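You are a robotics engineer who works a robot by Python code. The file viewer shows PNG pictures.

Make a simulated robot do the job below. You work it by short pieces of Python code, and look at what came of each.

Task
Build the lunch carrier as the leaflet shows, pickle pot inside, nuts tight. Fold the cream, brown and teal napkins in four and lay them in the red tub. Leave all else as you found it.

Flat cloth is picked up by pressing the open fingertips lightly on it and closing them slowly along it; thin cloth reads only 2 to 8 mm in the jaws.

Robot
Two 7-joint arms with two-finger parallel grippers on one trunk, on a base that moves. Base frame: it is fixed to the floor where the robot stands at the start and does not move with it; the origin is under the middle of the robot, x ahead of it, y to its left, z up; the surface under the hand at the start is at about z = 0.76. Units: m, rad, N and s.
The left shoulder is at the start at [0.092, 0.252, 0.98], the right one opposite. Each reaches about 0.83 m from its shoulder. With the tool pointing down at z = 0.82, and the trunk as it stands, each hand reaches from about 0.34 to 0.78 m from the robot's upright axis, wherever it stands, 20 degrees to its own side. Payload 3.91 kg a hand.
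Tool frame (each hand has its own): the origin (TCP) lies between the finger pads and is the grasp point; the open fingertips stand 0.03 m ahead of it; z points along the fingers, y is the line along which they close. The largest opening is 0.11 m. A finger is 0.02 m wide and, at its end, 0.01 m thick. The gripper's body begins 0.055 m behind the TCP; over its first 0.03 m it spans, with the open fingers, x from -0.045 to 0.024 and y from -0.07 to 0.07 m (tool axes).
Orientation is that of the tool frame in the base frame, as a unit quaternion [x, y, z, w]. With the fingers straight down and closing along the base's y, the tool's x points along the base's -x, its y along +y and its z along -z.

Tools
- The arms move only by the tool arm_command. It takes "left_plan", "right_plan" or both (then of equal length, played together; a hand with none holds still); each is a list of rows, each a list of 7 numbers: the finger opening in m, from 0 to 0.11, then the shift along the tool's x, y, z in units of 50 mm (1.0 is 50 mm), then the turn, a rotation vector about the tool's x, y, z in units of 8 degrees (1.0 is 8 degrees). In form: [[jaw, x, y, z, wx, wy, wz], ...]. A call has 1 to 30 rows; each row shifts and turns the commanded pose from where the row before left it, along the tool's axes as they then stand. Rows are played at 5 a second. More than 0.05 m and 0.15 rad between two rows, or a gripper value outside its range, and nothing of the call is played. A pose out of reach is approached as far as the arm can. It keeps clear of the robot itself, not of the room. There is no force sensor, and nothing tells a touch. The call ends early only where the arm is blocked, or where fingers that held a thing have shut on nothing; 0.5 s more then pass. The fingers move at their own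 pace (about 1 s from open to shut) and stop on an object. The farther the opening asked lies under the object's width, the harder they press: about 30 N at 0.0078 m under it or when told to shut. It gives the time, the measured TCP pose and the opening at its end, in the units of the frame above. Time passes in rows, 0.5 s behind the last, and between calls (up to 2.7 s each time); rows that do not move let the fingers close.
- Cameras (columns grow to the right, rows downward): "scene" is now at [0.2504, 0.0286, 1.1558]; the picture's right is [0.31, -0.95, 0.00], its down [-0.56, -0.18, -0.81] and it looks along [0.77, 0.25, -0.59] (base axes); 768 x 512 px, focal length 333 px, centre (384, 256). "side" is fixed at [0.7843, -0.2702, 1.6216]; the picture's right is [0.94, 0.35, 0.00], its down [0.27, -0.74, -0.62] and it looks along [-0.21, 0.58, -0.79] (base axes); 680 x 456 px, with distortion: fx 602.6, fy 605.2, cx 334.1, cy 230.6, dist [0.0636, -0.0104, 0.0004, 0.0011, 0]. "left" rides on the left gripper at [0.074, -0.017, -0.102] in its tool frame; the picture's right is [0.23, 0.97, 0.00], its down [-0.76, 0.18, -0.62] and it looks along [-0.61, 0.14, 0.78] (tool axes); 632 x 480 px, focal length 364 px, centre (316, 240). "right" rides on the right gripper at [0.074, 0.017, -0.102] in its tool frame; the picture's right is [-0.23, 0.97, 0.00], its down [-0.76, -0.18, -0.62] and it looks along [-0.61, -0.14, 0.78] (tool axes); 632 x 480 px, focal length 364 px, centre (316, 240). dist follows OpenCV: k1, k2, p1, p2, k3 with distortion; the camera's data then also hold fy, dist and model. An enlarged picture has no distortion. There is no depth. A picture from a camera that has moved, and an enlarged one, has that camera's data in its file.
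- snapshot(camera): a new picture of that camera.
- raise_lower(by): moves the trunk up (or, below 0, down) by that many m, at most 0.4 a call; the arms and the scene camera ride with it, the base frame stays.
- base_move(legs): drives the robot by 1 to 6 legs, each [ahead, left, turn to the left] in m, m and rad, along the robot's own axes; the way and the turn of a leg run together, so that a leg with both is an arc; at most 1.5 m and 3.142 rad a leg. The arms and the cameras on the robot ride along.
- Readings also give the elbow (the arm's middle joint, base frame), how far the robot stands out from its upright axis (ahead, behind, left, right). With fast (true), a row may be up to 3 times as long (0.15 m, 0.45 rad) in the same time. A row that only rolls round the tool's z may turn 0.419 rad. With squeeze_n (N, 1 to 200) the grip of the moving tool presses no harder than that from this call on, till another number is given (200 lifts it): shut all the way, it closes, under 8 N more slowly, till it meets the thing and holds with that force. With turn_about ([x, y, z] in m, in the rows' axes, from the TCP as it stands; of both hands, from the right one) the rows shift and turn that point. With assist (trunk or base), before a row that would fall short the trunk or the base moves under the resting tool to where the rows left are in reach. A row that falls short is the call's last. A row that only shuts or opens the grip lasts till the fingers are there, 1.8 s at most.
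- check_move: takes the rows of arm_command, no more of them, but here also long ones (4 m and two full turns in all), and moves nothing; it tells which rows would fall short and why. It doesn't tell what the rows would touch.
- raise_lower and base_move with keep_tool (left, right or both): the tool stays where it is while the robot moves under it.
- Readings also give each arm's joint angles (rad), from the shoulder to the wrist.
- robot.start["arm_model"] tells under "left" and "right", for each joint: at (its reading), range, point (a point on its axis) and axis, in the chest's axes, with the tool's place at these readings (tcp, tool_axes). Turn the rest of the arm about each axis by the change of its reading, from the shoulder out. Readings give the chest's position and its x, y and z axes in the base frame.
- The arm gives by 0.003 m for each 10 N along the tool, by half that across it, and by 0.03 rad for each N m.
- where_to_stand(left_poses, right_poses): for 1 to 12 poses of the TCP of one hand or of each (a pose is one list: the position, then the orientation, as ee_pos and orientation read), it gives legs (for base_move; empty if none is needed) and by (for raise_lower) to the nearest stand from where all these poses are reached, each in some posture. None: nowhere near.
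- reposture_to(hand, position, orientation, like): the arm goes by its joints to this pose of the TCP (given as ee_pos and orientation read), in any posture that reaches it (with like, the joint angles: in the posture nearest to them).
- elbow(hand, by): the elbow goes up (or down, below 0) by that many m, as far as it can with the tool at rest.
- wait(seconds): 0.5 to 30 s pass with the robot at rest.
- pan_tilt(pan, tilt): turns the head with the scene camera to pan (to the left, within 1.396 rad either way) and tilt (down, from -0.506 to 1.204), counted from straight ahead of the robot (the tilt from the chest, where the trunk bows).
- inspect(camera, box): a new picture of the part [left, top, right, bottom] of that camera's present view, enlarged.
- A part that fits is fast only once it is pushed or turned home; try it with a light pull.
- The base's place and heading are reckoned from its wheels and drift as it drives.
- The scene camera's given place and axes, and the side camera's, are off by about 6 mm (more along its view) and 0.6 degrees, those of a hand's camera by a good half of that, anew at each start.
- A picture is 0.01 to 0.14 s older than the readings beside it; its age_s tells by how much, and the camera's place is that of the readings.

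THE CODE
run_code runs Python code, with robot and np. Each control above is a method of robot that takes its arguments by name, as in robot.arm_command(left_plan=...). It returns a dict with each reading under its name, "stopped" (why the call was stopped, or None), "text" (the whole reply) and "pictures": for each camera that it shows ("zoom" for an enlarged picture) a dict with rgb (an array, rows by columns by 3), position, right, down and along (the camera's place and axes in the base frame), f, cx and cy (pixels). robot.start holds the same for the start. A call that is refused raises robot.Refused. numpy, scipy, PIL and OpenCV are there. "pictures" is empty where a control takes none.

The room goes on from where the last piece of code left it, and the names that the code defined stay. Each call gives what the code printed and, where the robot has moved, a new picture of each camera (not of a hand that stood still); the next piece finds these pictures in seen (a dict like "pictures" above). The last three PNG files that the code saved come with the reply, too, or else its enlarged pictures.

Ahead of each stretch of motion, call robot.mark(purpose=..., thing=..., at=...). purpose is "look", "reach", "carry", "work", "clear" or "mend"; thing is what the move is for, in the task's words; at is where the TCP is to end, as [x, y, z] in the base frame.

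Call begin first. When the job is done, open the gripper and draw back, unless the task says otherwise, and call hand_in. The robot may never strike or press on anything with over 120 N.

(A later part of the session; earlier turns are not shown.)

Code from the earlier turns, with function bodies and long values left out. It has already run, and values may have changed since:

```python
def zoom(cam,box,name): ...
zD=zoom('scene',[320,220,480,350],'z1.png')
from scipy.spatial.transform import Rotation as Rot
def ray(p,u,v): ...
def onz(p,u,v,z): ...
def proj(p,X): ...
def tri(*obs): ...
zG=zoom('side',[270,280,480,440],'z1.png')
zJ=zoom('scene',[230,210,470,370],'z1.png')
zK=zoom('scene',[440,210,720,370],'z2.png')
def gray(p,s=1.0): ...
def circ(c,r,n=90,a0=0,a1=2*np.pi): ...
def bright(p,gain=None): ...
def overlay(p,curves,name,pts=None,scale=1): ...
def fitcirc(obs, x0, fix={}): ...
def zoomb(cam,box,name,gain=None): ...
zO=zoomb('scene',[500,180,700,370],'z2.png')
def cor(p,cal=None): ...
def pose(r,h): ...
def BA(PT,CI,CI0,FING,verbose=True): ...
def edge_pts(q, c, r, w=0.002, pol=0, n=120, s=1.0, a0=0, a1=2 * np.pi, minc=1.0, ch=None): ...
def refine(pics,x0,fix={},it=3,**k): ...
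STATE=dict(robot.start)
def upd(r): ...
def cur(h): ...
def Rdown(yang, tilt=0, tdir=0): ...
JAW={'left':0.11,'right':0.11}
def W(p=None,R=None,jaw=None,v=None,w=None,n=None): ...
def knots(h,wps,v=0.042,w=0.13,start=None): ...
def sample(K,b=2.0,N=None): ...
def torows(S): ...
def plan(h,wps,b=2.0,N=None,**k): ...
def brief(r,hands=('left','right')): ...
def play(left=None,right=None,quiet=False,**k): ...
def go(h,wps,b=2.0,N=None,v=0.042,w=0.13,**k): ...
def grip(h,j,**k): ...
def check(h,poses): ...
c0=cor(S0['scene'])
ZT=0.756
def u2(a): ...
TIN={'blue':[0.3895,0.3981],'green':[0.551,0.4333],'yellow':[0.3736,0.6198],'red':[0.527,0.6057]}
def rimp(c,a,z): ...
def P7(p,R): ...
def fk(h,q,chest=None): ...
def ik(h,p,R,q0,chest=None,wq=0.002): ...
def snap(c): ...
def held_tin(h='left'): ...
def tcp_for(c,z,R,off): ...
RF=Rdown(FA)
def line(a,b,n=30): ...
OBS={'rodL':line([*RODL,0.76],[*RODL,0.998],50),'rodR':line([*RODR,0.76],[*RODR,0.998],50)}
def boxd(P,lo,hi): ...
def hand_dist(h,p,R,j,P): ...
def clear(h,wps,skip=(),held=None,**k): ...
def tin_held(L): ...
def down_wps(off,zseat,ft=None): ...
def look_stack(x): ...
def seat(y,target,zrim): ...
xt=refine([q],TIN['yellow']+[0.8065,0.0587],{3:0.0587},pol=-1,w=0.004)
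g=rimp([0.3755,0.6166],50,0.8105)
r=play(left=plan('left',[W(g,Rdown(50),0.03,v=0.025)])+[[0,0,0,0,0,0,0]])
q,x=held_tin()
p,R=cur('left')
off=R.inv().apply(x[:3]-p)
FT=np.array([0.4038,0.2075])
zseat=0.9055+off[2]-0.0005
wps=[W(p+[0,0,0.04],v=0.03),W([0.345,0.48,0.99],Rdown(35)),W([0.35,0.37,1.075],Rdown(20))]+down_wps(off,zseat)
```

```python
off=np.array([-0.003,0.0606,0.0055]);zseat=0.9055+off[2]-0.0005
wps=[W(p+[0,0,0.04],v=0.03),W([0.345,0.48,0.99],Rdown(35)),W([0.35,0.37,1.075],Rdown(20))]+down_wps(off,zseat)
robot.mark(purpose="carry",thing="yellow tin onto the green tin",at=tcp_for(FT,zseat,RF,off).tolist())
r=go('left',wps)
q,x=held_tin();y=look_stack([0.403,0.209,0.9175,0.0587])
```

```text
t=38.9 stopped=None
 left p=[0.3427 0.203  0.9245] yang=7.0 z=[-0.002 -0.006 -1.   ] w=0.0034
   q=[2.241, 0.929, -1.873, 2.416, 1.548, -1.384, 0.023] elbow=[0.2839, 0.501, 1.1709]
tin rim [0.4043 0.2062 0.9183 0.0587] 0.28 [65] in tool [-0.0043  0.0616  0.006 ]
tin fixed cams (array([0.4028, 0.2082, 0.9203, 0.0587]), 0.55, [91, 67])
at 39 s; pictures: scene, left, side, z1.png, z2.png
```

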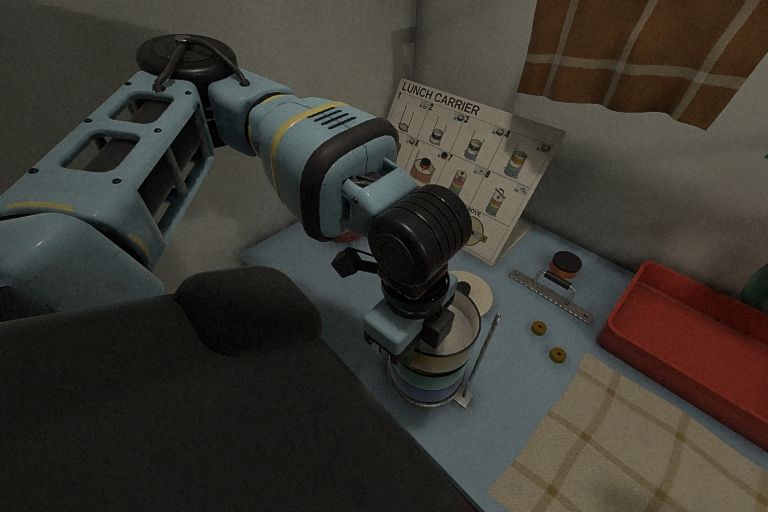

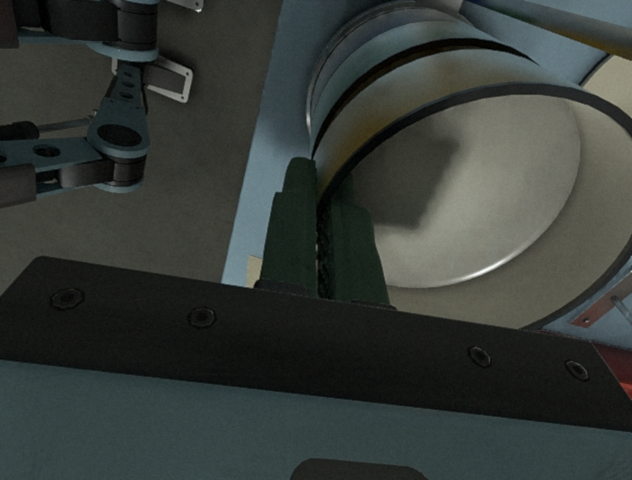

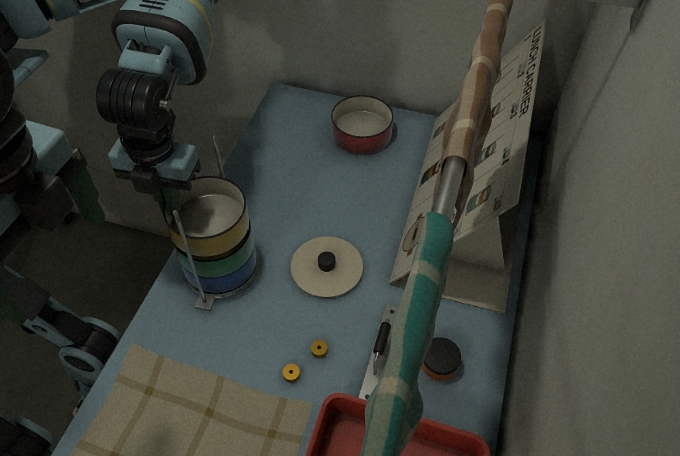

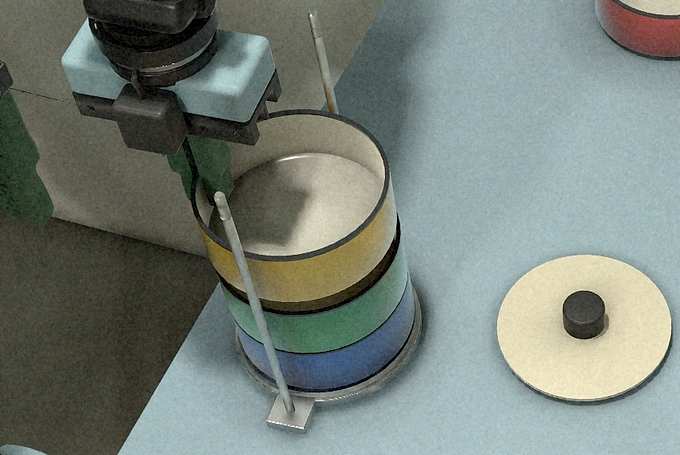

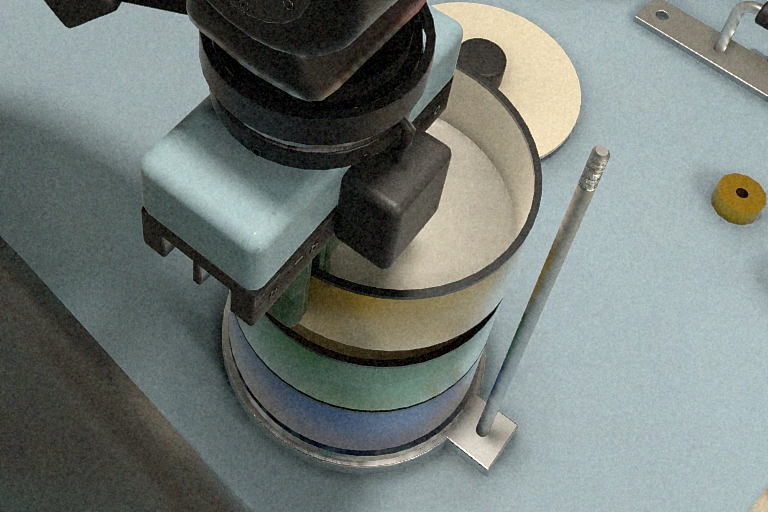

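```python
y=seat(y,[0.403,0.2094],0.9055)
```

```text
t=39.8 stopped=None
 left p=[0.3436 0.2039 0.9095] yang=7.1 z=[ 0.005  0.003 -1.   ] w=0.0034
   q=[2.206, 0.922, -1.894, 2.412, 1.491, -1.372, 0.035] elbow=[0.286, 0.5001, 1.1632]
tin rim [0.4053 0.2074 0.9045 0.0587] 0.39 [65] in tool [-0.0041  0.0616  0.0054]
tin fixed cams (array([0.4037, 0.2092, 0.9056, 0.0587]), 0.47, [97, 66])
at 40 s; pictures: scene, left, side, z1.png, z2.png
```

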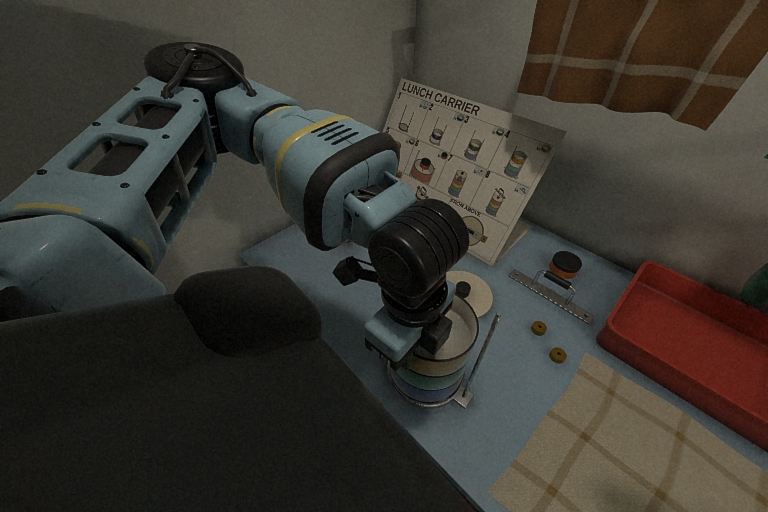

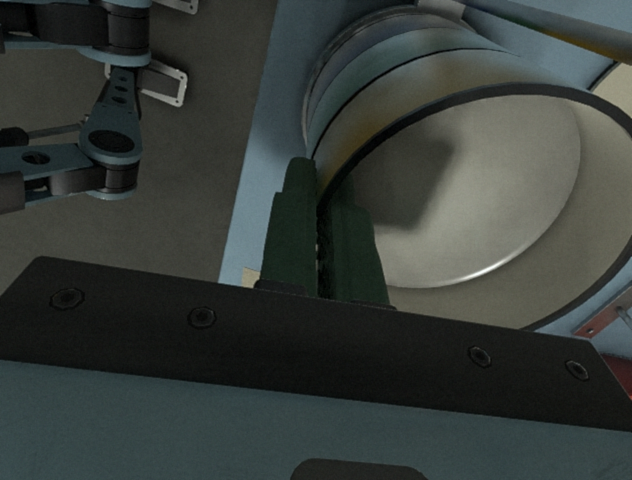

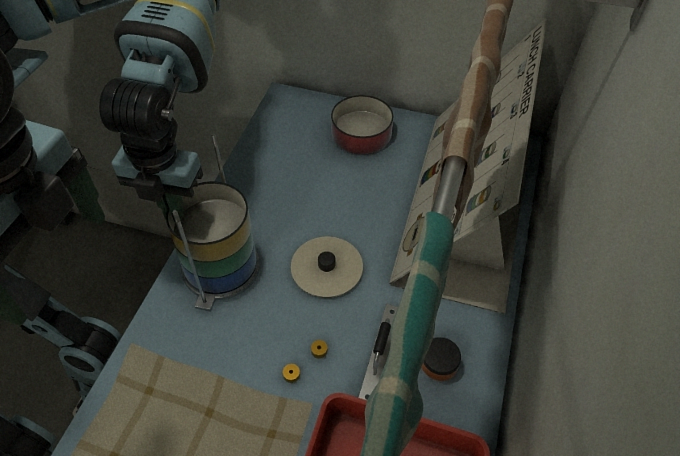

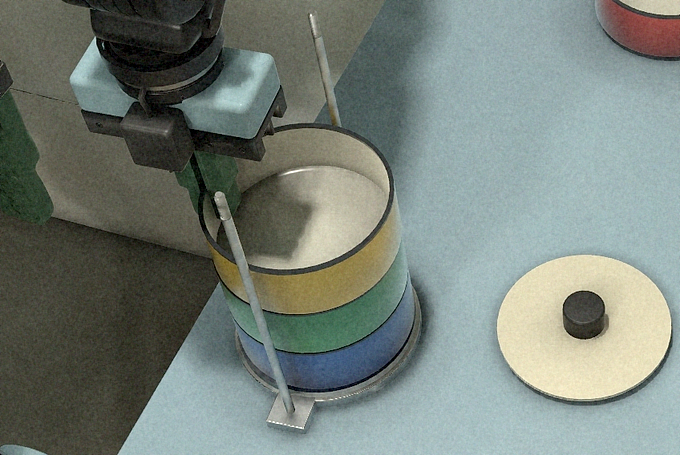

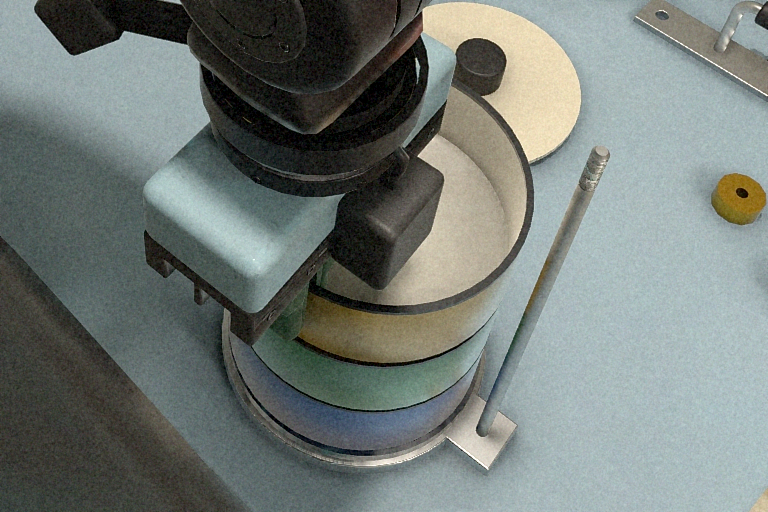

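```python
p,R=cur('left')
g=rimp(TIN['red'],45,0.811)
wps=[W(p+[0,0,0.04],v=0.03),W([0.34,0.205,0.995]),W([0.342,0.335,1.005],Rdown(12)),W([0.44,0.5,0.93],Rdown(36)),W(g+[0,0,0.05],Rdown(45))]
JAW['left']=0.034
clear('left',wps)
robot.mark(purpose="clear",thing="yellow tin",at=(p+[0,0,0.04]).tolist())
grip('left',0.034,quiet=True)
robot.mark(purpose="reach",thing="red tin",at=g.tolist())
r=go('left',wps);print(r['stands out'])
q=cor(snap('left'))
xt=refine([q],TIN['red']+[0.808,0.0587],{3:0.0587},pol=-1,w=0.004);print(xt)
y=look_stack([0.403,0.2093,0.9055,0.0587])
```

```text
15 rows {'rodL': (0.02, 'f', 5), 'rodR': (0.03, 'body', 0)} q end [ 2.13  1.28 -1.95  1.4   1.65 -1.29 -0.68]
t=44.1 stopped=None
 left p=[0.4828 0.561  0.8595] yang=45.1 z=[-0.005 -0.007 -1.   ] w=0.0345
   q=[2.131, 1.276, -1.963, 1.396, 1.66, -1.281, -0.684] elbow=[0.188, 0.562, 1.1359]
[0.54, 0.29, 0.64, 0.4]
(array([0.5285, 0.6019, 0.8085, 0.0587]), 0.3, [105])
tin fixed cams (array([0.4036, 0.2091, 0.9052, 0.0587]), 0.39, [118, 120])
at 44 s; pictures: scene, left, side, z1.png, z2.png
```

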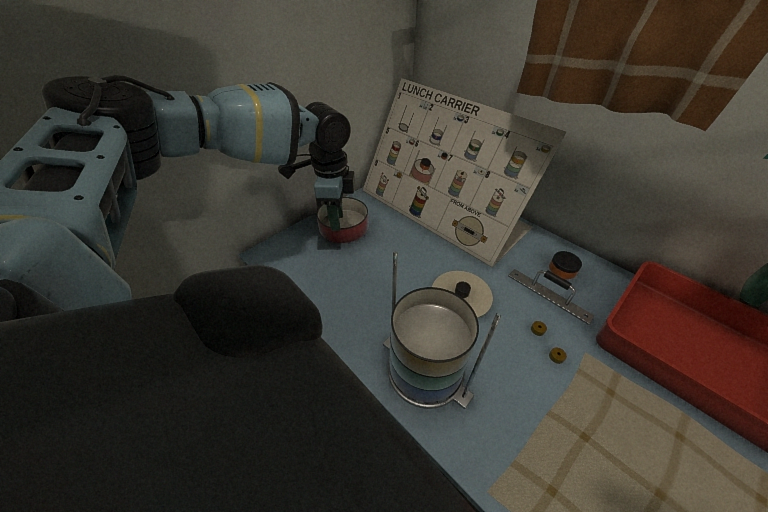

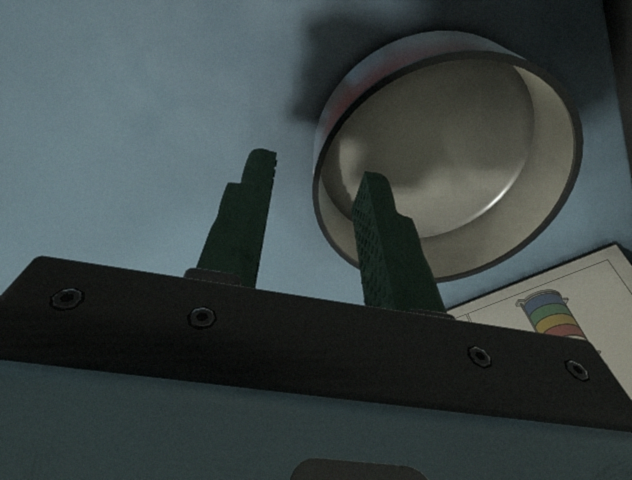

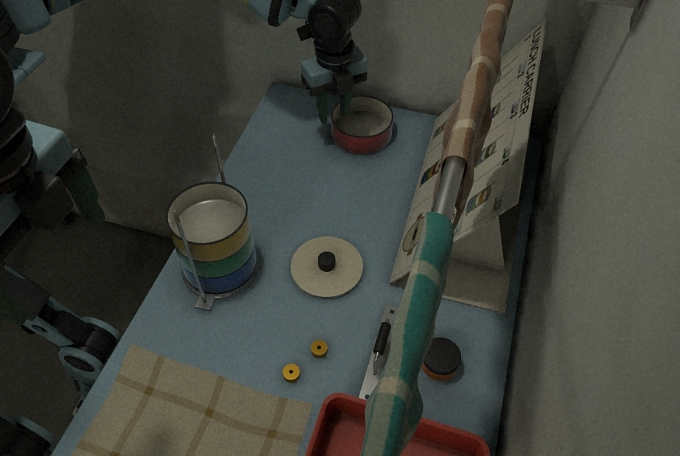

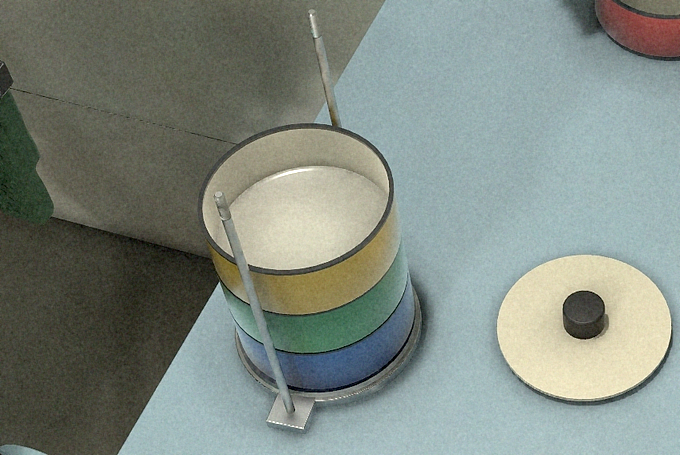

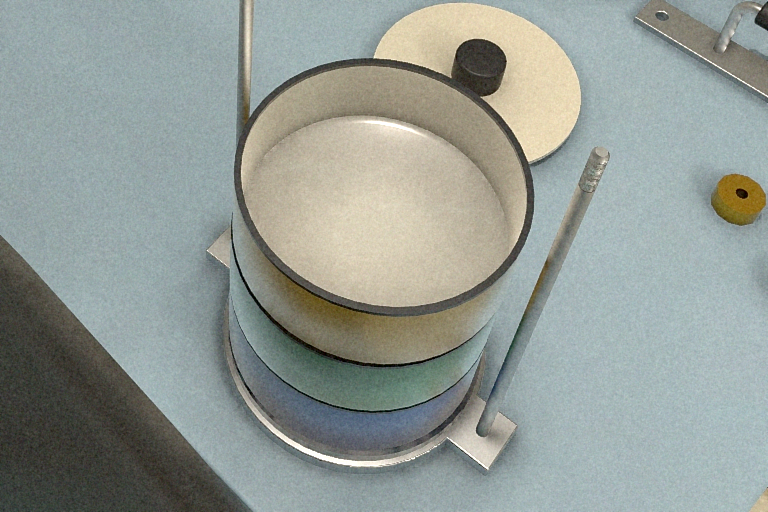

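```python
g=rimp([0.5287,0.6015],45,0.8115)
r=play(left=plan('left',[W(g,Rdown(45),0.03,v=0.025)])+[[0,0,0,0,0,0,0]])
def held_tin(h='left'):
    q=cor(snap(h));p,R=cur(h);best=None
    for dx,dz in[(0,0.003),(-0.003,0.005),(-0.003,0.007),(0.002,0.004)]:
        c=p+R.apply([dx,0.061,dz])
        o=refine([q],[c[0],c[1],c[2],0.0587],{3:0.0587},pol=-1,w=0.003)
        if best is None or o[2][0]>best[2][0]: best=o
    x,e,n=best
    print('tin rim',x,e,n,'in tool',R.inv().apply(x[:3]-p))
    return q,x
q,x=held_tin()
p,R=cur('left');off=R.inv().apply(x[:3]-p)
FT=np.array([0.4046,0.2075])
zseat=0.9505+off[2]-0.0005
wps=[W(p+[0,0,0.04],v=0.03),W([0.43,0.48,0.99],Rdown(33)),W([0.385,0.37,1.075],Rdown(20))]+down_wps(off,zseat)
clear('left',wps,held=tin_held)
if r['left_width']>0.0015 and abs(off[0])<0.007:
    robot.mark(purpose="carry",thing="red tin onto the yellow tin",at=tcp_for(FT,zseat,RF,off).tolist())
    r=go('left',wps)
    q,x=held_tin();y=look_stack([0.403,0.209,x[2]+0.001,0.0587])
```

```text
t=45.9 stopped=None
 left p=[0.4858 0.5584 0.8115] yang=45.1 z=[ 0.004  0.005 -1.   ] w=0.0040
   q=[2.018, 1.232, -1.97, 1.351, 1.655, -1.155, -0.681] elbow=[0.2, 0.557, 1.122]
tin rim [0.5303 0.5999 0.807  0.0587] 0.35 [62] in tool [-0.0022  0.0608  0.0048]
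19 rows {'rodL': (0.012, 'held', 16), 'rodR': (0.014, 'held', 19), 'leaflet': (0.073, 'held', 0)} q end [ 2.31  0.93 -1.79  2.41  1.68 -1.45  0.01]
t=50.1 stopped=None
 left p=[0.344  0.2027 0.9677] yang=6.9 z=[-0.001 -0.004 -1.   ] w=0.0039
   q=[2.353, 0.932, -1.833, 2.412, 1.693, -1.426, -0.003] elbow=[0.2771, 0.502, 1.198]
tin rim [0.4052 0.2069 0.9617 0.0587] 0.39 [65] in tool [-0.0031  0.0613  0.0059]
tin fixed cams (array([0.4039, 0.2087, 0.9633, 0.0587]), 0.56, [87, 64])
at 50 s; pictures: scene, left, side, z1.png, z2.png
```

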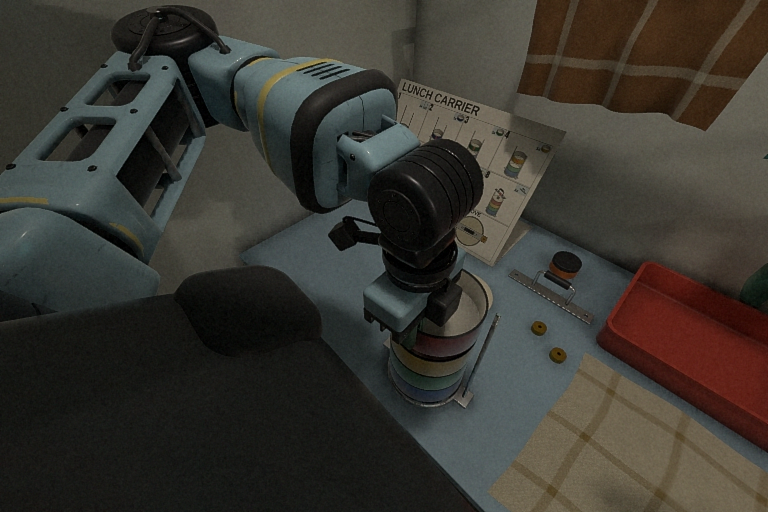

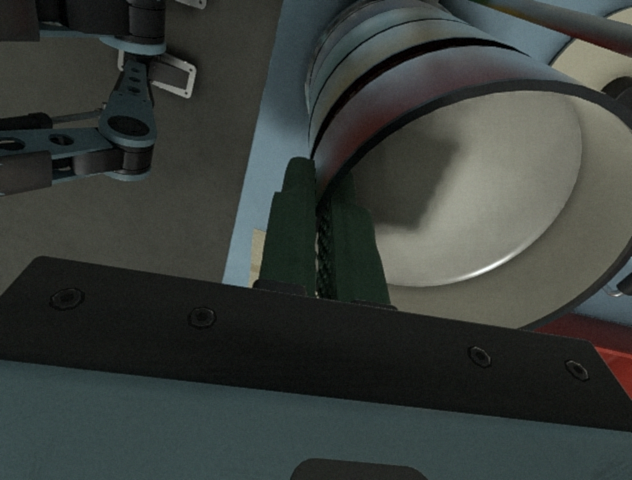

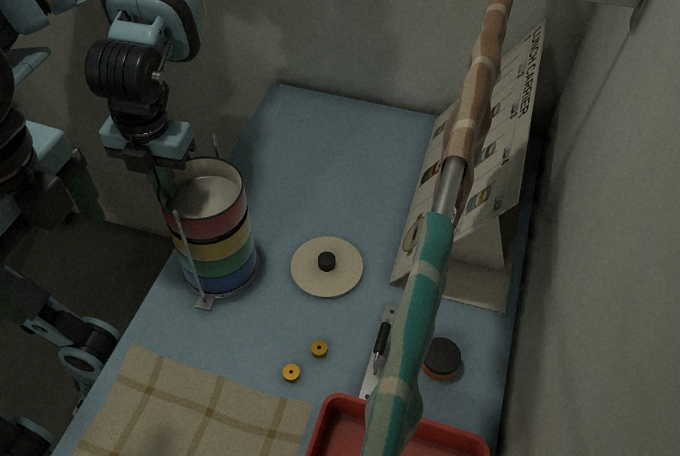

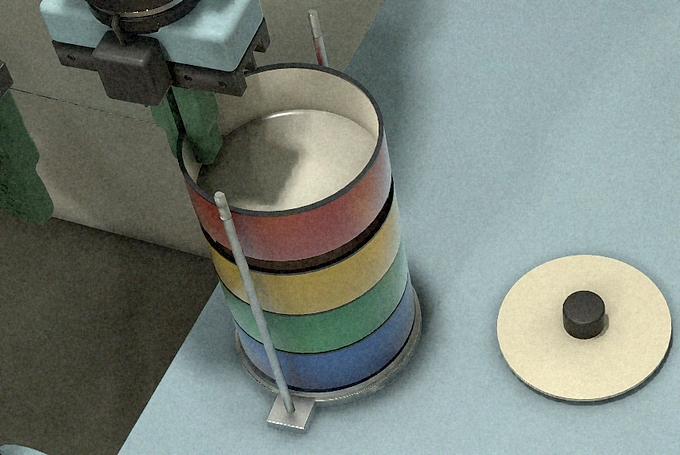

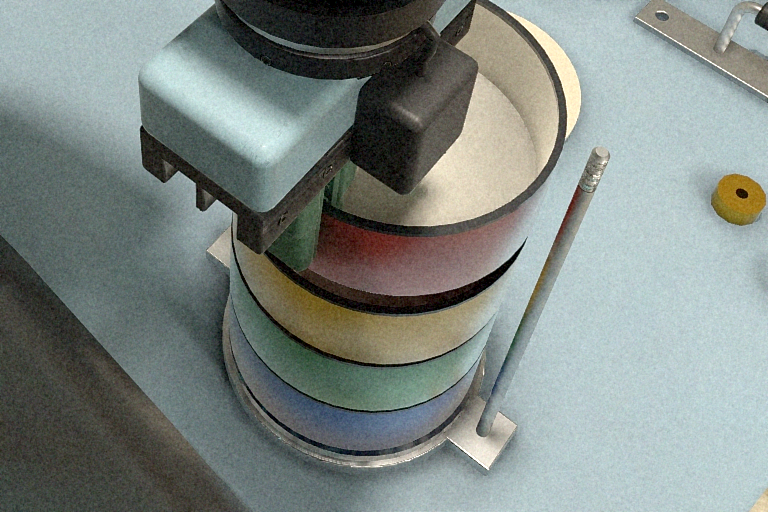

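```python
y=seat(y,[0.4033,0.2092],0.9505)
zp=zoomb('scene',[500,235,620,325],'z3.png')
cp_=cor(zp)
```

```text
t=51.2 stopped=None
 left p=[0.3435 0.2034 0.9549] yang=7.4 z=[ 0.004  0.005 -1.   ] w=0.0039
   q=[2.325, 0.929, -1.852, 2.419, 1.642, -1.415, 0.019] elbow=[0.28, 0.5011, 1.1911]
tin rim [0.4048 0.208  0.9494 0.0587] 0.29 [63] in tool [-0.0034  0.0614  0.0058]
tin fixed cams (array([0.4032, 0.2097, 0.9508, 0.0587]), 0.48, [98, 62])
at 51 s; pictures: scene, left, side, z1.png, z2.png, z3.png
```

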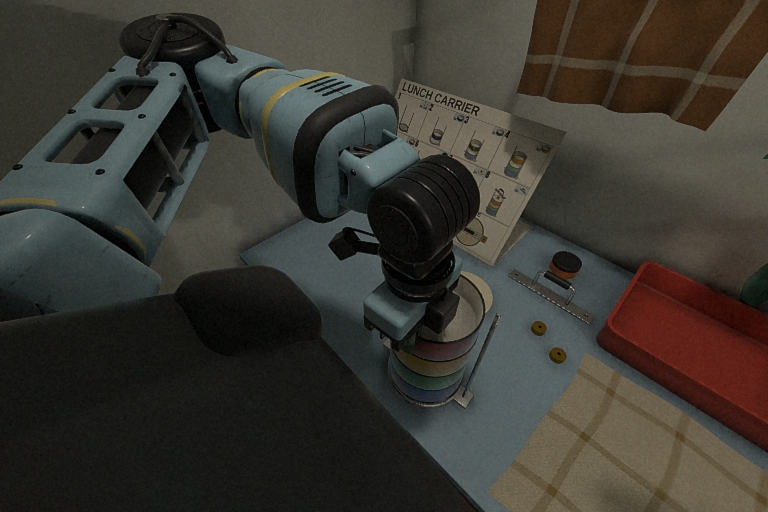

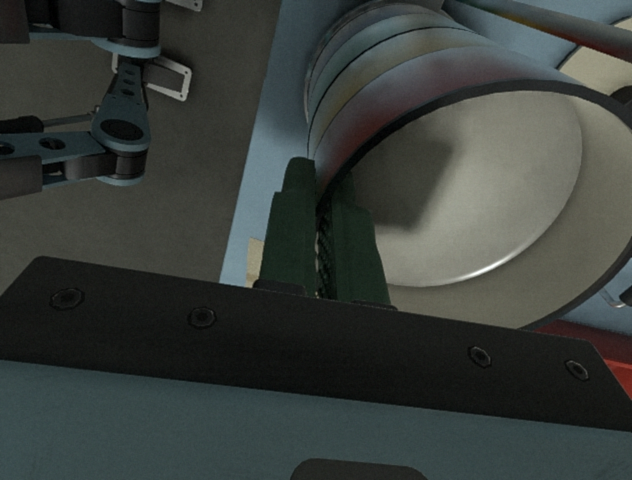

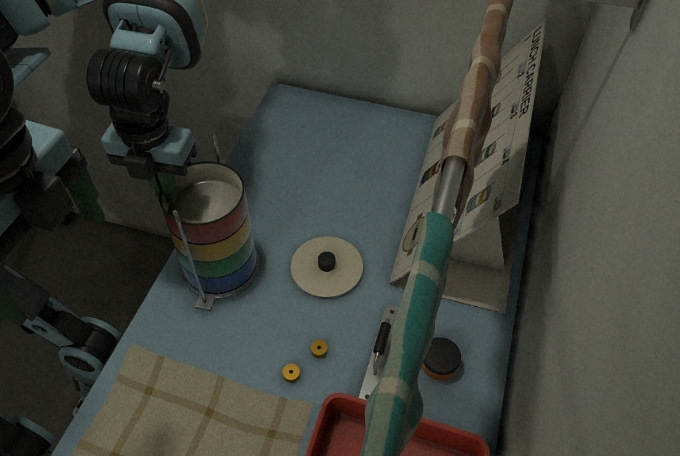

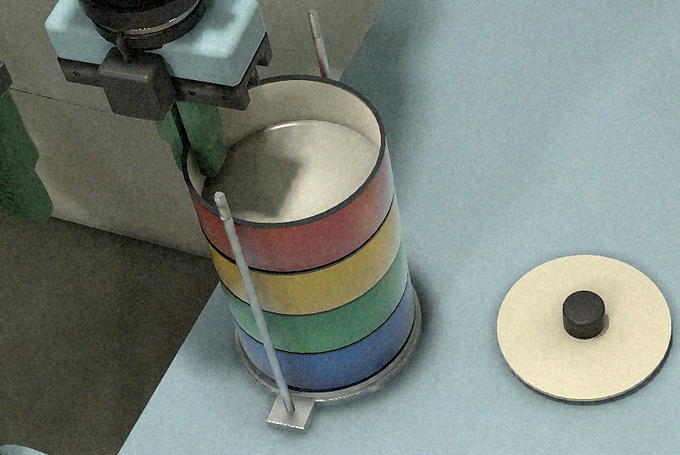

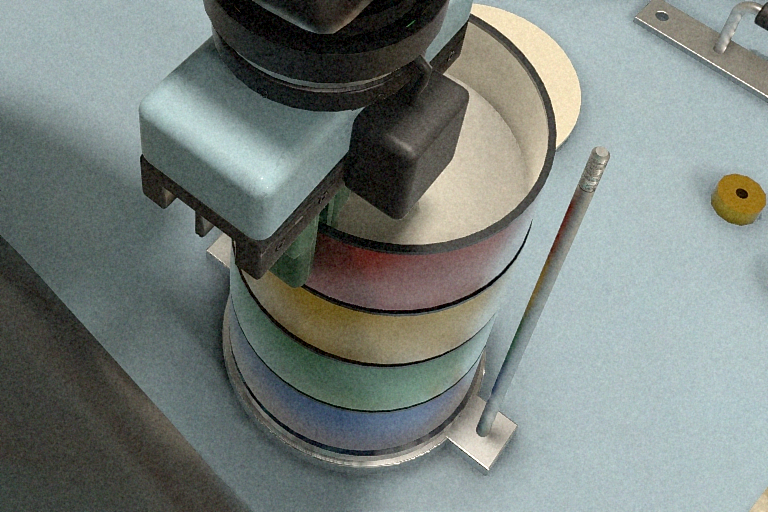

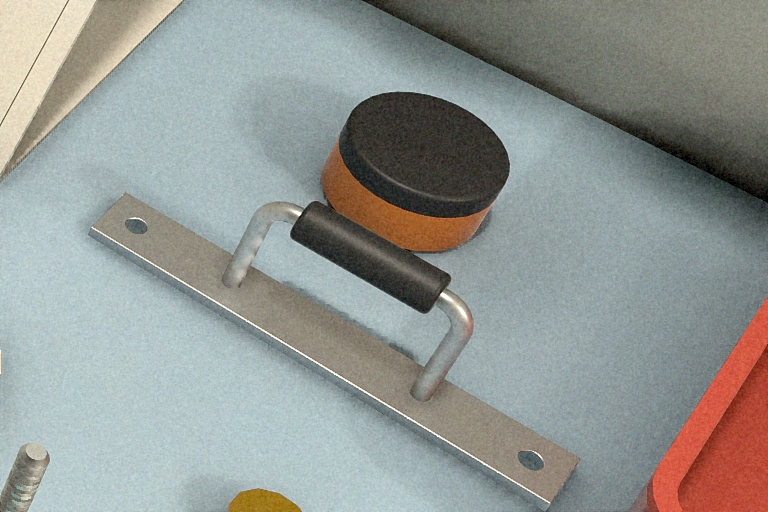

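```python
cG=cor(zG);cD=cor(zD);cO=cor(zO)
pot_p=[(408,92),(509,165),(460,202),(347,140),(370,99),(470,112),(400,189),(495,192)]
pot_G=[(527,164),(587,218),(560,173),(540,265),(575,250),(500,252)]
pot_D=[(382,56),(437,88),(326,88),(382,117),(420,64),(345,64)]
xp,e=fitcirc([(cp_,pot_p),(cG,pot_G),(cD,pot_D)],[0.79,0.16,0.79,0.027]);print(xp,e)
overlay(cp_,[circ(xp[:3],xp[3]),circ([xp[0],xp[1],ZT],xp[3])],'z1.png')
print('grip L end',tri((cp_,304,219),(cD,311,152),(cG,371,127)),'grip R end',tri((cp_,438,293),(cD,419,167),(cG,349,207)))
print('holes',tri((cp_,136,225.5),(cD,211.5,211),(cG,390,91)),tri((cp_,531,460),(cD,523,262)))
zk=zoomb('side',[280,225,375,305],'z2.png')
```

```text
[0.801  0.1643 0.786  0.029 ] 0.7771223318886958
grip L end (array([0.7087, 0.1722, 0.8073]), [0.0005, 0.0003, 0.0002]) grip R end (array([0.7119, 0.1237, 0.8072]), [0.0004, 0.0008, 0.0005])
holes (array([0.7076, 0.2234, 0.7615]), [0.0004, 0.0004, 0.0001]) (array([0.7117, 0.0727, 0.7637]), [0.0003, 0.0003])
at 51 s; pictures: z1.png, z2.png
```

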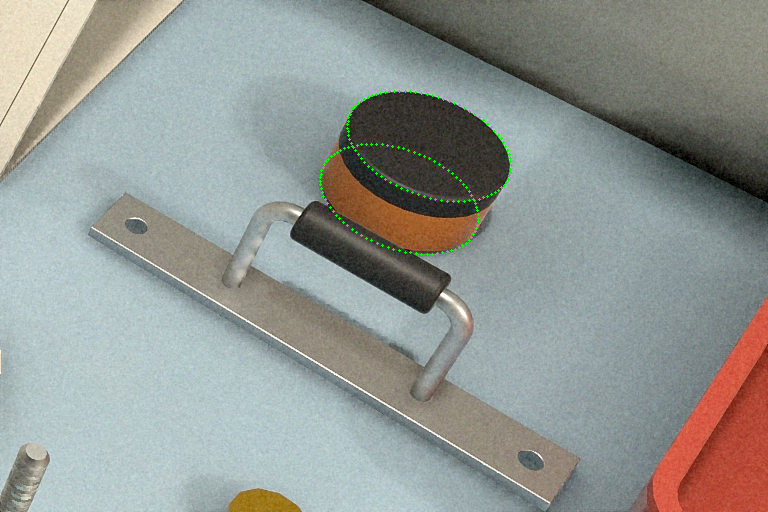

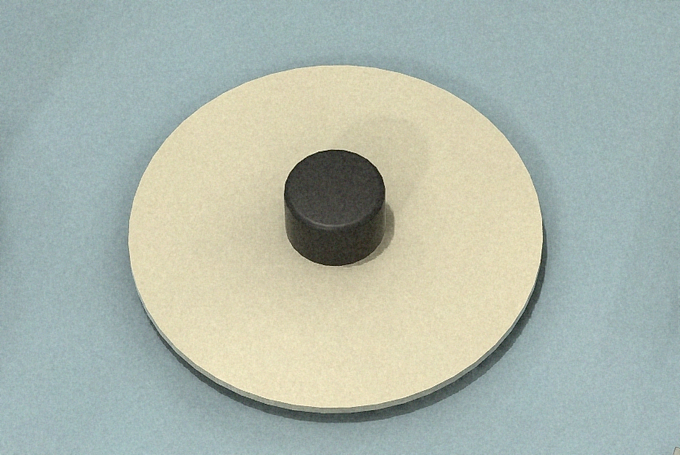

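```python
POT=np.array([0.801,0.1643])
for tilt in (0,15,25,35):
    poses=[P7([*POT,0.79],Rdown(90,tilt,0)),P7([0.403,0.209,0.95],Rdown(90,tilt,0)),P7([0.403,0.209,1.06],Rdown(90,tilt,0)),P7([0.71,0.148,0.82],Rdown(0))]
    print(tilt,'left',robot.where_to_stand(left_poses=poses)['text'].replace('\n',' '),'| right',robot.where_to_stand(right_poses=poses)['text'].replace('\n',' '))
zb=zoomb('side',[0,200,200,456],'z1.png')
zb2=zoomb('left',[0,0,300,260],'z2.png')
```

```text
0 left legs: [[0.075, -0.075, 0.0], [0.0, 0.0, -0.524]] by: -0.2 | right legs: [[0.15, 0.0, 0.0], [0.0, 0.0, 1.047]] by: 0.0
15 left legs: [[0.0, 0.0, -0.524]] by: -0.3 | right legs: [[0.15, 0.075, 0.0], [0.0, 0.0, 0.524]] by: 0.0
25 left legs: [[0.0, 0.0, -0.524]] by: -0.3 | right legs: [[0.0, 0.0, 1.047]] by: -0.1
35 left legs: [[0.0, 0.0, -0.524]] by: -0.3 | right legs: [[0.0, 0.0, 1.047]] by: -0.1
at 51 s; pictures: scene, side, z1.png, z2.png
```

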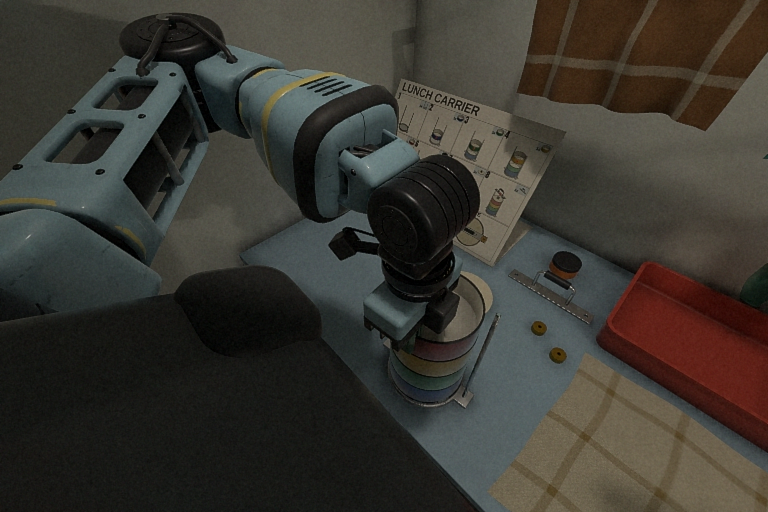

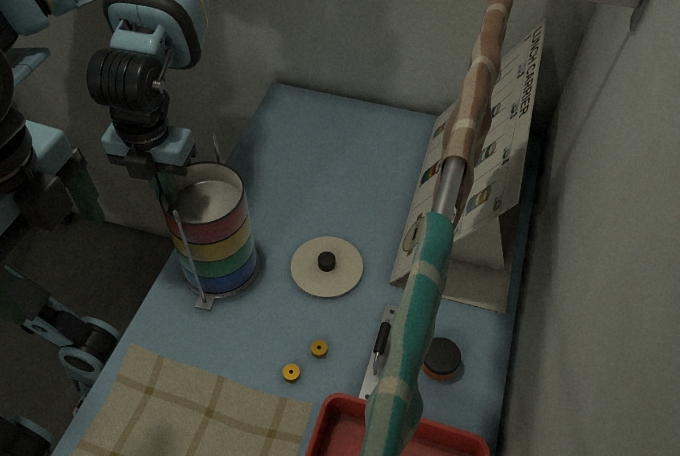

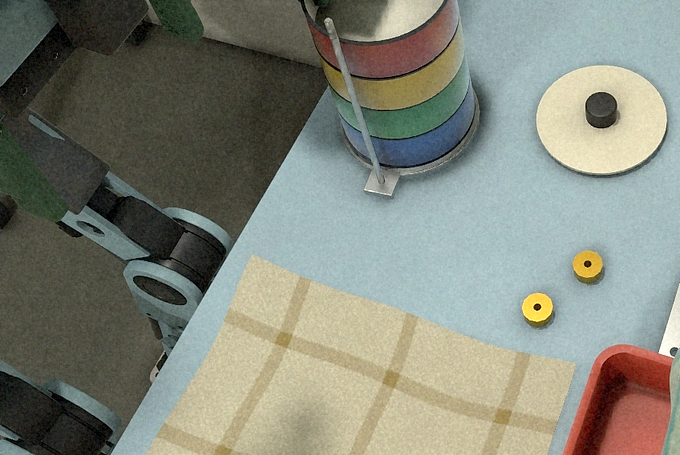

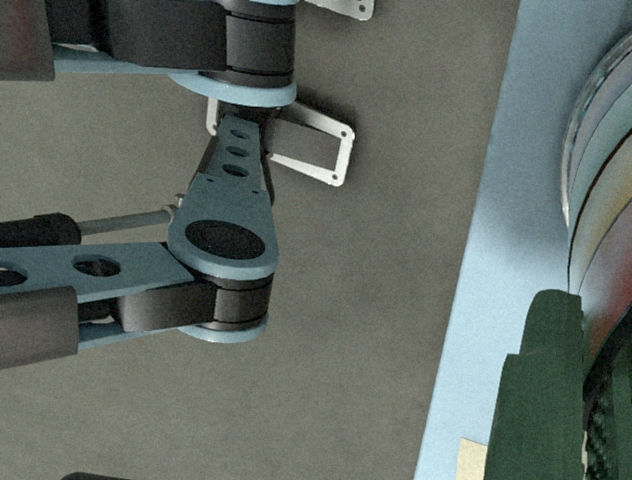

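```python
cN=cor(snap('scene'));cJ=cor(zJ);cK=cor(zK)
print('brown BL',tri((cJ,93,454),(c0,272,68),(cN,519,90)))
print('brown BR',tri((cJ,599,430),(c0,451,54),(cN,707,129)))
print('teal BL',tri((cK,62,432),(c0,501,67)))
print('teal back BL',tri((cK,52,338),(c0,504,22)))
crr=cor(snap('right'))
for nm,a,b in [('tub NL',(crr,415,199),(cN,612,322)),('tub FL',(crr,431,293),(cN,650,264))]: print(nm,tri(a,b))
zt=zoomb('right',[215,165,455,335],'z1.png')
zt2=zoomb('scene',[580,240,768,450],'z2.png')
```

```text
brown BL (array([0.7491, 0.3553, 1.0978]), [0.0019, 0.001, 0.0025])
brown BR (array([0.7506, 0.0905, 1.1194]), [0.0015, 0.0015, 0.0002])
teal BL (array([0.7576, 0.0259, 1.1059]), [0.0008, 0.0008])
teal back BL (array([0.7793, 0.0311, 1.1524]), [0.0001, 0.0001])
tub NL (array([0.6627, 0.0344, 0.8317]), [0.0025, 0.0025])
tub FL (array([0.8603, 0.0446, 0.8322]), [0.0037, 0.0037])
at 51 s; pictures: z1.png, z2.png
```

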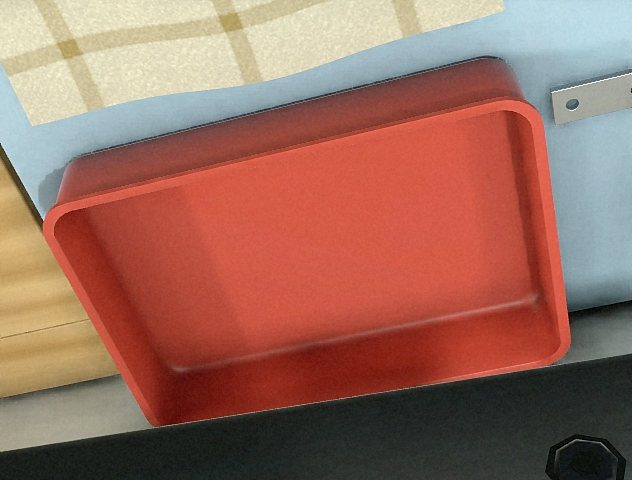

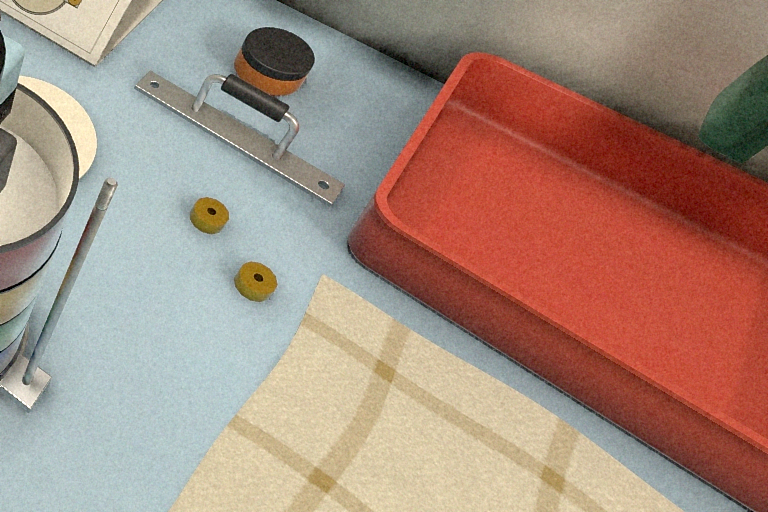

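```python
czt=cor(zt)
TUB=[onz(czt,u,v,0.828) for u,v in[(541,96),(38,212),(153,435),(574,362)]];print(TUB)
OBS['tub']=np.concatenate([line(a,b,30) for a,b in zip(TUB,TUB[1:]+TUB[:1])])
OBS['handle']=np.concatenate([line([0.7083,0.186,0.814],[0.712,0.11,0.814],15),line([0.7083,0.186,0.76],[0.7083,0.186,0.814],8),line([0.712,0.11,0.76],[0.712,0.11,0.814],8)])
OBS['stack']=np.concatenate([circ([0.4033,0.2093,z],0.062,40) for z in (0.8,0.85,0.9,0.951)])
OBS['hang']=np.concatenate([line([0.75+0.035*(0.09-y),y,1.10],[0.75+0.035*(0.09-y),y,1.275],10) for y in np.linspace(-0.27,0.37,40)])
OBS['wallL']=np.array([[x,0.715+0.035*x,z] for x in np.linspace(-0.3,0.9,41) for z in np.linspace(0.75,1.4,22)])
OBS['wallB']=np.array([[0.91-0.035*y,y,z] for y in np.linspace(-0.4,0.7,41) for z in np.linspace(0.75,1.4,22)])
def chest_at(bx,by,th,dz=0):
    cp=np.array(STATE['chest position']);cR=np.array(STATE['chest axes']).T
    x0,y0,t0=STATE['robot x, y, heading']
    Rz=Rot.from_euler('z',np.radians(th)-t0).as_matrix()
    return (Rz@(cp-[x0,y0,0])+[bx,by,dz],Rz@cR),Rz
def clear(h,wps,skip=(),held=None,chest=None,start=None,q0=None,verb=False,thr=0.06,**k):
    S=sample(knots(h,wps,start=start,**k),2.0);out={};worst=0
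    q=np.array(STATE[h+'_joint angles']) if q0 is None else q0
    for i,(p,R,j) in enumerate(S):
        q,e,ea=ik(h,p,R,q,chest);pts=fk(h,q,chest)[2];worst=max(worst,e,ea*0.1)
        if verb: print(i,np.round(p,3),np.round(q,2),np.round(pts[3],2),round(e,3))
        for n,P in OBS.items():
            if n in skip: continue
            d,part=hand_dist(h,p,R,j,P)
            for a,b,rr in((pts[5],pts[3],0.055),(pts[3],pts[1],0.07)):
                t=np.clip((P-a)@(b-a)/((b-a)@(b-a)),0,1)
                d2=np.linalg.norm(P-a-t[:,None]*(b-a),axis=1).min()-rr
                if d2<d: d,part=d2,'arm'
            if held is not None:
                d3=held(R.inv().apply(P-p)).min()
                if d3<d: d,part=d3,'held'
            if n not in out or d<out[n][0]: out[n]=(round(float(d),3),part,i)
    print(len(S)-1,'rows',{n:v for n,v in out.items() if v[0]<thr},'q end',np.round(q,2),'ik err %.3f'%worst)
    return q
pr,Rr=cur('right')
for bx,by,th,tilt,az in [(0.13,0.0,30,15,45),(0.14,0.02,30,15,45),(0.14,0.02,30,0,45),(0.15,0.02,35,0,45),(0.14,0.02,30,12,35),(0.14,0.02,30,18,35)]:
    ch,Rz=chest_at(bx,by,th)
    st=(Rz@pr+[bx,by,0],Rot.from_matrix(Rz)*Rr,0.11)
    Rg=Rdown(az+90,tilt,az);g=np.r_[POT,0.792];a=Rg.apply([0,0,1.])
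    print(bx,by,th,tilt,az,np.round(st[0],3))
    q=clear('right',[W([0.62,0.08,0.94],Rg,0.085),W(g-[0.07,0.05,-0.085]),W(g-a*0.05),W(g)],chest=ch,start=st)
```

```text
[array([0.6588, 0.0409, 0.828 ]), array([ 0.6722, -0.2554,  0.828 ]), array([ 0.8896, -0.2526,  0.828 ]), array([0.8795, 0.0511, 0.828 ])]
0.13 0.0 30 15 45 [0.531 0.166 1.172]
15 rows {'leaflet': (0.048, 'body', 15), 'hang': (0.008, 'arm', 12), 'tub': (0.033, 'f', 11), 'handle': (0.016, 'f', 12), 'wallB': (0.038, 'body', 15)} q end [ 1.71  0.43 -1.47  1.09 -1.93  1.15 -2.71] ik err 0.000
0.14 0.02 30 15 45 [0.541 0.186 1.172]
15 rows {'leaflet': (0.048, 'body', 15), 'hang': (0.008, 'arm', 12), 'tub': (0.033, 'f', 11), 'handle': (0.016, 'f', 12), 'wallB': (0.038, 'body', 15)} q end [ 1.69  0.51 -1.47  1.21 -1.95  1.16 -2.66] ik err 0.000
0.14 0.02 30 0 45 [0.541 0.186 1.172]
15 rows {'leaflet': (0.035, 'body', 14), 'hang': (-0.017, 'arm', 11), 'tub': (0.031, 'f', 11), 'handle': (0.018, 'f', 12), 'wallB': (0.021, 'body', 14)} q end [ 1.74  0.34 -1.47  0.88 -1.79  1.39 -2.86] ik err 0.000
0.15 0.02 35 0 45 [0.536 0.22  1.172]
15 rows {'leaflet': (0.035, 'body', 14), 'hang': (-0.018, 'arm', 11), 'tub': (0.031, 'f', 11), 'handle': (0.018, 'f', 12), 'wallB': (0.021, 'body', 14)} q end [ 1.71  0.53 -1.46  1.11 -1.8   1.4  -2.73] ik err 0.000
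0.14 0.02 30 12 35 [0.541 0.186 1.172]
15 rows {'leaflet': (0.045, 'body', 14), 'hang': (0.004, 'arm', 12), 'tub': (0.028, 'f', 11), 'handle': (0.022, 'f', 12), 'wallB': (0.039, 'body', 15)} q end [ 1.71  0.47 -1.49  1.16 -1.94  1.22 -2.5 ] ik err 0.000
0.14 0.02 30 18 35 [0.541 0.186 1.172]
15 rows {'leaflet': (0.049, 'body', 15), 'hang': (0.017, 'arm', 12), 'tub': (0.028, 'f', 11), 'handle': (0.021, 'f', 12), 'wallB': (0.044, 'body', 15)} q end [ 1.7   0.53 -1.51  1.27 -2.03  1.14 -2.41] ik err 0.000
at 51 s; pictures: none, as the robot has not moved
```

```python
for bx,by,th,tilt,az in [(0.11,-0.09,40,20,40),(0.12,-0.07,40,18,40),(0.12,-0.07,40,15,45)]:
    ch,Rz=chest_at(bx,by,th)
    st=(Rz@pr+[bx,by,0],Rot.from_matrix(Rz)*Rr,0.11)
    Rg=Rdown(az+90,tilt,az);g=np.r_[POT,0.796];a=Rg.apply([0,0,1.])
    print(bx,by,th,tilt,az,np.round(st[0],3))
    q=clear('right',[W([0.6,0.1,0.95],Rg,0.085),W(g-[0.08,0.03,-0.075]),W(g-a*0.05),W(g)],chest=ch,start=st)
    Rp=Rdown(175,tilt,85);c=np.array([0.4033,0.2093,0.949])
    q=clear('right',[W(g+[0,0,0.04]),W(g+[-0.05,-0.02,0.075]),W([0.62,0.14,0.91]),W([0.53,0.19,1.02]),W(c+[0,0,0.08],Rp),W(c)],chest=ch,start=(g,Rg,0.058),q0=q)
    for nm,p_,R_ in [('lid',[0.576,0.268,0.80],Rdown(150)),('bar',[0.71,0.148,0.825],Rdown(182)),('bartop',[0.403,0.209,1.08],Rdown(187)),('nut',[0.412,0.134,1.02],Rdown(187))]:
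        q,e,ea=ik('right',np.array(p_),R_,q,ch);print('   ',nm,np.round(q,2),round(e,3),fk('right',q,ch)[2][3])
```

```text
0.11 -0.09 40 20 40 [0.477 0.143 1.172]
15 rows {'leaflet': (0.049, 'body', 15), 'hang': (0.024, 'arm', 12), 'tub': (0.037, 'body', 15), 'handle': (0.014, 'f', 12), 'wallB': (0.042, 'body', 15)} q end [ 1.73  0.48 -1.5   1.01 -1.97  1.07 -2.52] ik err 0.000
19 rows {'rodL': (0.047, 'f', 15), 'rodR': (0.018, 'wrist', 19), 'leaflet': (0.048, 'body', 1), 'hang': (0.016, 'arm', 3), 'tub': (0.037, 'body', 0), 'handle': (0.027, 'f', 3), 'stack': (0.014, 'f', 18), 'wallB': (0.042, 'body', 1)} q end [ 1.91  0.26 -1.48  2.   -1.94  1.47 -2.2 ] ik err 0.000
    lid [ 1.74  0.08 -1.51  0.99 -1.84  1.44 -2.57] 0.0 [ 0.5631 -0.0365  1.0392]
    bar [ 2.11  0.46 -2.08  1.4  -1.57  1.08 -2.98] 0.018 [ 0.6388 -0.1428  1.1441]
    bartop [ 2.53  0.11 -1.71  1.64 -1.09  1.46 -2.67] 0.0 [ 0.5533 -0.06    1.2892]
    nut [ 2.49  0.3  -1.79  2.   -1.2   1.33 -2.53] 0.0 [ 0.5932 -0.1079  1.2729]
0.12 -0.07 40 18 40 [0.487 0.163 1.172]
15 rows {'leaflet': (0.048, 'body', 15), 'hang': (0.019, 'arm', 12), 'tub': (0.038, 'body', 15), 'handle': (0.014, 'f', 12), 'wallB': (0.04, 'body', 15)} q end [ 1.72  0.54 -1.5   1.12 -1.97  1.11 -2.49] ik err 0.000
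19 rows {'rodL': (0.048, 'f', 15), 'rodR': (0.021, 'wrist', 19), 'leaflet': (0.047, 'body', 1), 'hang': (0.011, 'arm', 3), 'tub': (0.038, 'body', 0), 'handle': (0.027, 'f', 3), 'stack': (0.014, 'f', 18), 'wallB': (0.04, 'body', 0)} q end [ 1.91  0.27 -1.47  2.06 -1.91  1.51 -2.16] ik err 0.000
    lid [ 1.73  0.15 -1.53  1.15 -1.84  1.44 -2.48] 0.0 [ 0.5885 -0.0368  1.0374]
    bar [ 2.13  0.51 -2.09  1.47 -1.57  1.08 -2.98] 0.015 [ 0.6532 -0.1384  1.1479]
    bartop [ 2.55  0.14 -1.71  1.74 -1.07  1.44 -2.62] 0.0 [ 0.5667 -0.0513  1.297 ]
    nut [ 2.52  0.32 -1.79  2.08 -1.2   1.3  -2.48] 0.0 [ 0.604  -0.0973  1.2802]
0.12 -0.07 40 15 45 [0.487 0.163 1.172]
15 rows {'leaflet': (0.047, 'body', 15), 'hang': (0.01, 'arm', 12), 'tub': (0.041, 'body', 15), 'handle': (0.013, 'f', 12), 'wallB': (0.037, 'body', 15)} q end [ 1.72  0.52 -1.47  1.06 -1.91  1.15 -2.65] ik err 0.000
19 rows {'rodL': (0.045, 'body', 19), 'rodR': (0.026, 'wrist', 19), 'leaflet': (0.047, 'body', 0), 'hang': (0.004, 'arm', 3), 'tub': (0.041, 'body', 0), 'handle': (0.025, 'f', 3), 'stack': (0.015, 'f', 18), 'wallB': (0.036, 'body', 1)} q end [ 1.91  0.25 -1.46  2.02 -1.86  1.54 -2.18] ik err 0.000
    lid [ 1.74  0.15 -1.54  1.15 -1.84  1.44 -2.48] 0.0 [ 0.5887 -0.0367  1.038 ]
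    bar [ 2.13  0.51 -2.09  1.47 -1.57  1.08 -2.98] 0.015 [ 0.6532 -0.1384  1.1479]
    bartop [ 2.55  0.14 -1.71  1.74 -1.07  1.44 -2.62] 0.0 [ 0.5667 -0.0513  1.297 ]
    nut [ 2.52  0.32 -1.79  2.08 -1.2   1.3  -2.48] 0.0 [ 0.604  -0.0973  1.2801]
at 51 s; pictures: none, as the robot has not moved
```

```python
p,R=cur('left')
robot.mark(purpose="clear",thing="red tin",at=(p+[-0.01,0,0.075]).tolist())
grip('left',0.034,quiet=True)
r=go('left',[W(p+[0,0,0.04],v=0.03),W(p+[-0.01,0,0.075],v=0.03)])
y=look_stack([0.403,0.2093,0.9505,0.0587])
th=np.radians(40)-0.002;s,c=np.sin(th)/th,(1-np.cos(th))/th
al=np.linalg.solve(np.array([[s,-c],[c,s]]),[0.1086,-0.092]);print(al)
robot.mark(purpose="reach",thing="pickle pot",at=[0.477,0.143,1.172])
r=upd(robot.base_move(legs=[[float(al[0]),float(al[1]),float(th)]]));print(r['text'])
```

```text
t=53.4 stopped=None
 left p=[0.3331 0.2033 1.0301] yang=7.4 z=[ 0.004  0.005 -1.   ] w=0.0339
   q=[2.499, 0.941, -1.742, 2.41, 1.897, -1.513, -0.003] elbow=[0.2631, 0.5029, 1.2289]
tin fixed cams (array([0.4034, 0.2096, 0.9507, 0.0587]), 0.47, [114, 77])
[ 0.0722 -0.1261]
clock: 55.7
left_ee_pos: [0.2241, 0.2831, 1.0296]
left_orientation: [0.354, 0.935, 0.002, -0.001]
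left_width: 0.0339
left_joint angles: [2.498, 0.941, -1.742, 2.41, 1.897, -1.513, -0.005]
left_elbow: [-0.025, 0.463, 1.229]
right_ee_pos: [0.4679, 0.1512, 1.1722]
right_orientation: [-0.35, 0.937, -0.004, 0.003]
right_width: 0.11
right_joint angles: [2.281, 0.305, -1.171, 1.674, -1.269, 2.012, -1.66]
right_elbow: [0.6051, -0.0881, 1.2251]
trunk travel left (down, up): [-0.399, 0.115]
robot x, y, heading: [0.1063, -0.0947, 0.714]
stands out: [0.48, 0.29, 0.57, 0.4]
chest position: [0.1411, -0.059, 1.1449]
chest axes: [[0.6728, 0.5858, -0.4518], [-0.6568, 0.7541, -0.0004], [0.3404, 0.297, 0.8921]]
head pan, tilt: [0.85, 0.799]
at 56 s; pictures: scene, right, left, side, z1.png, z2.png
```

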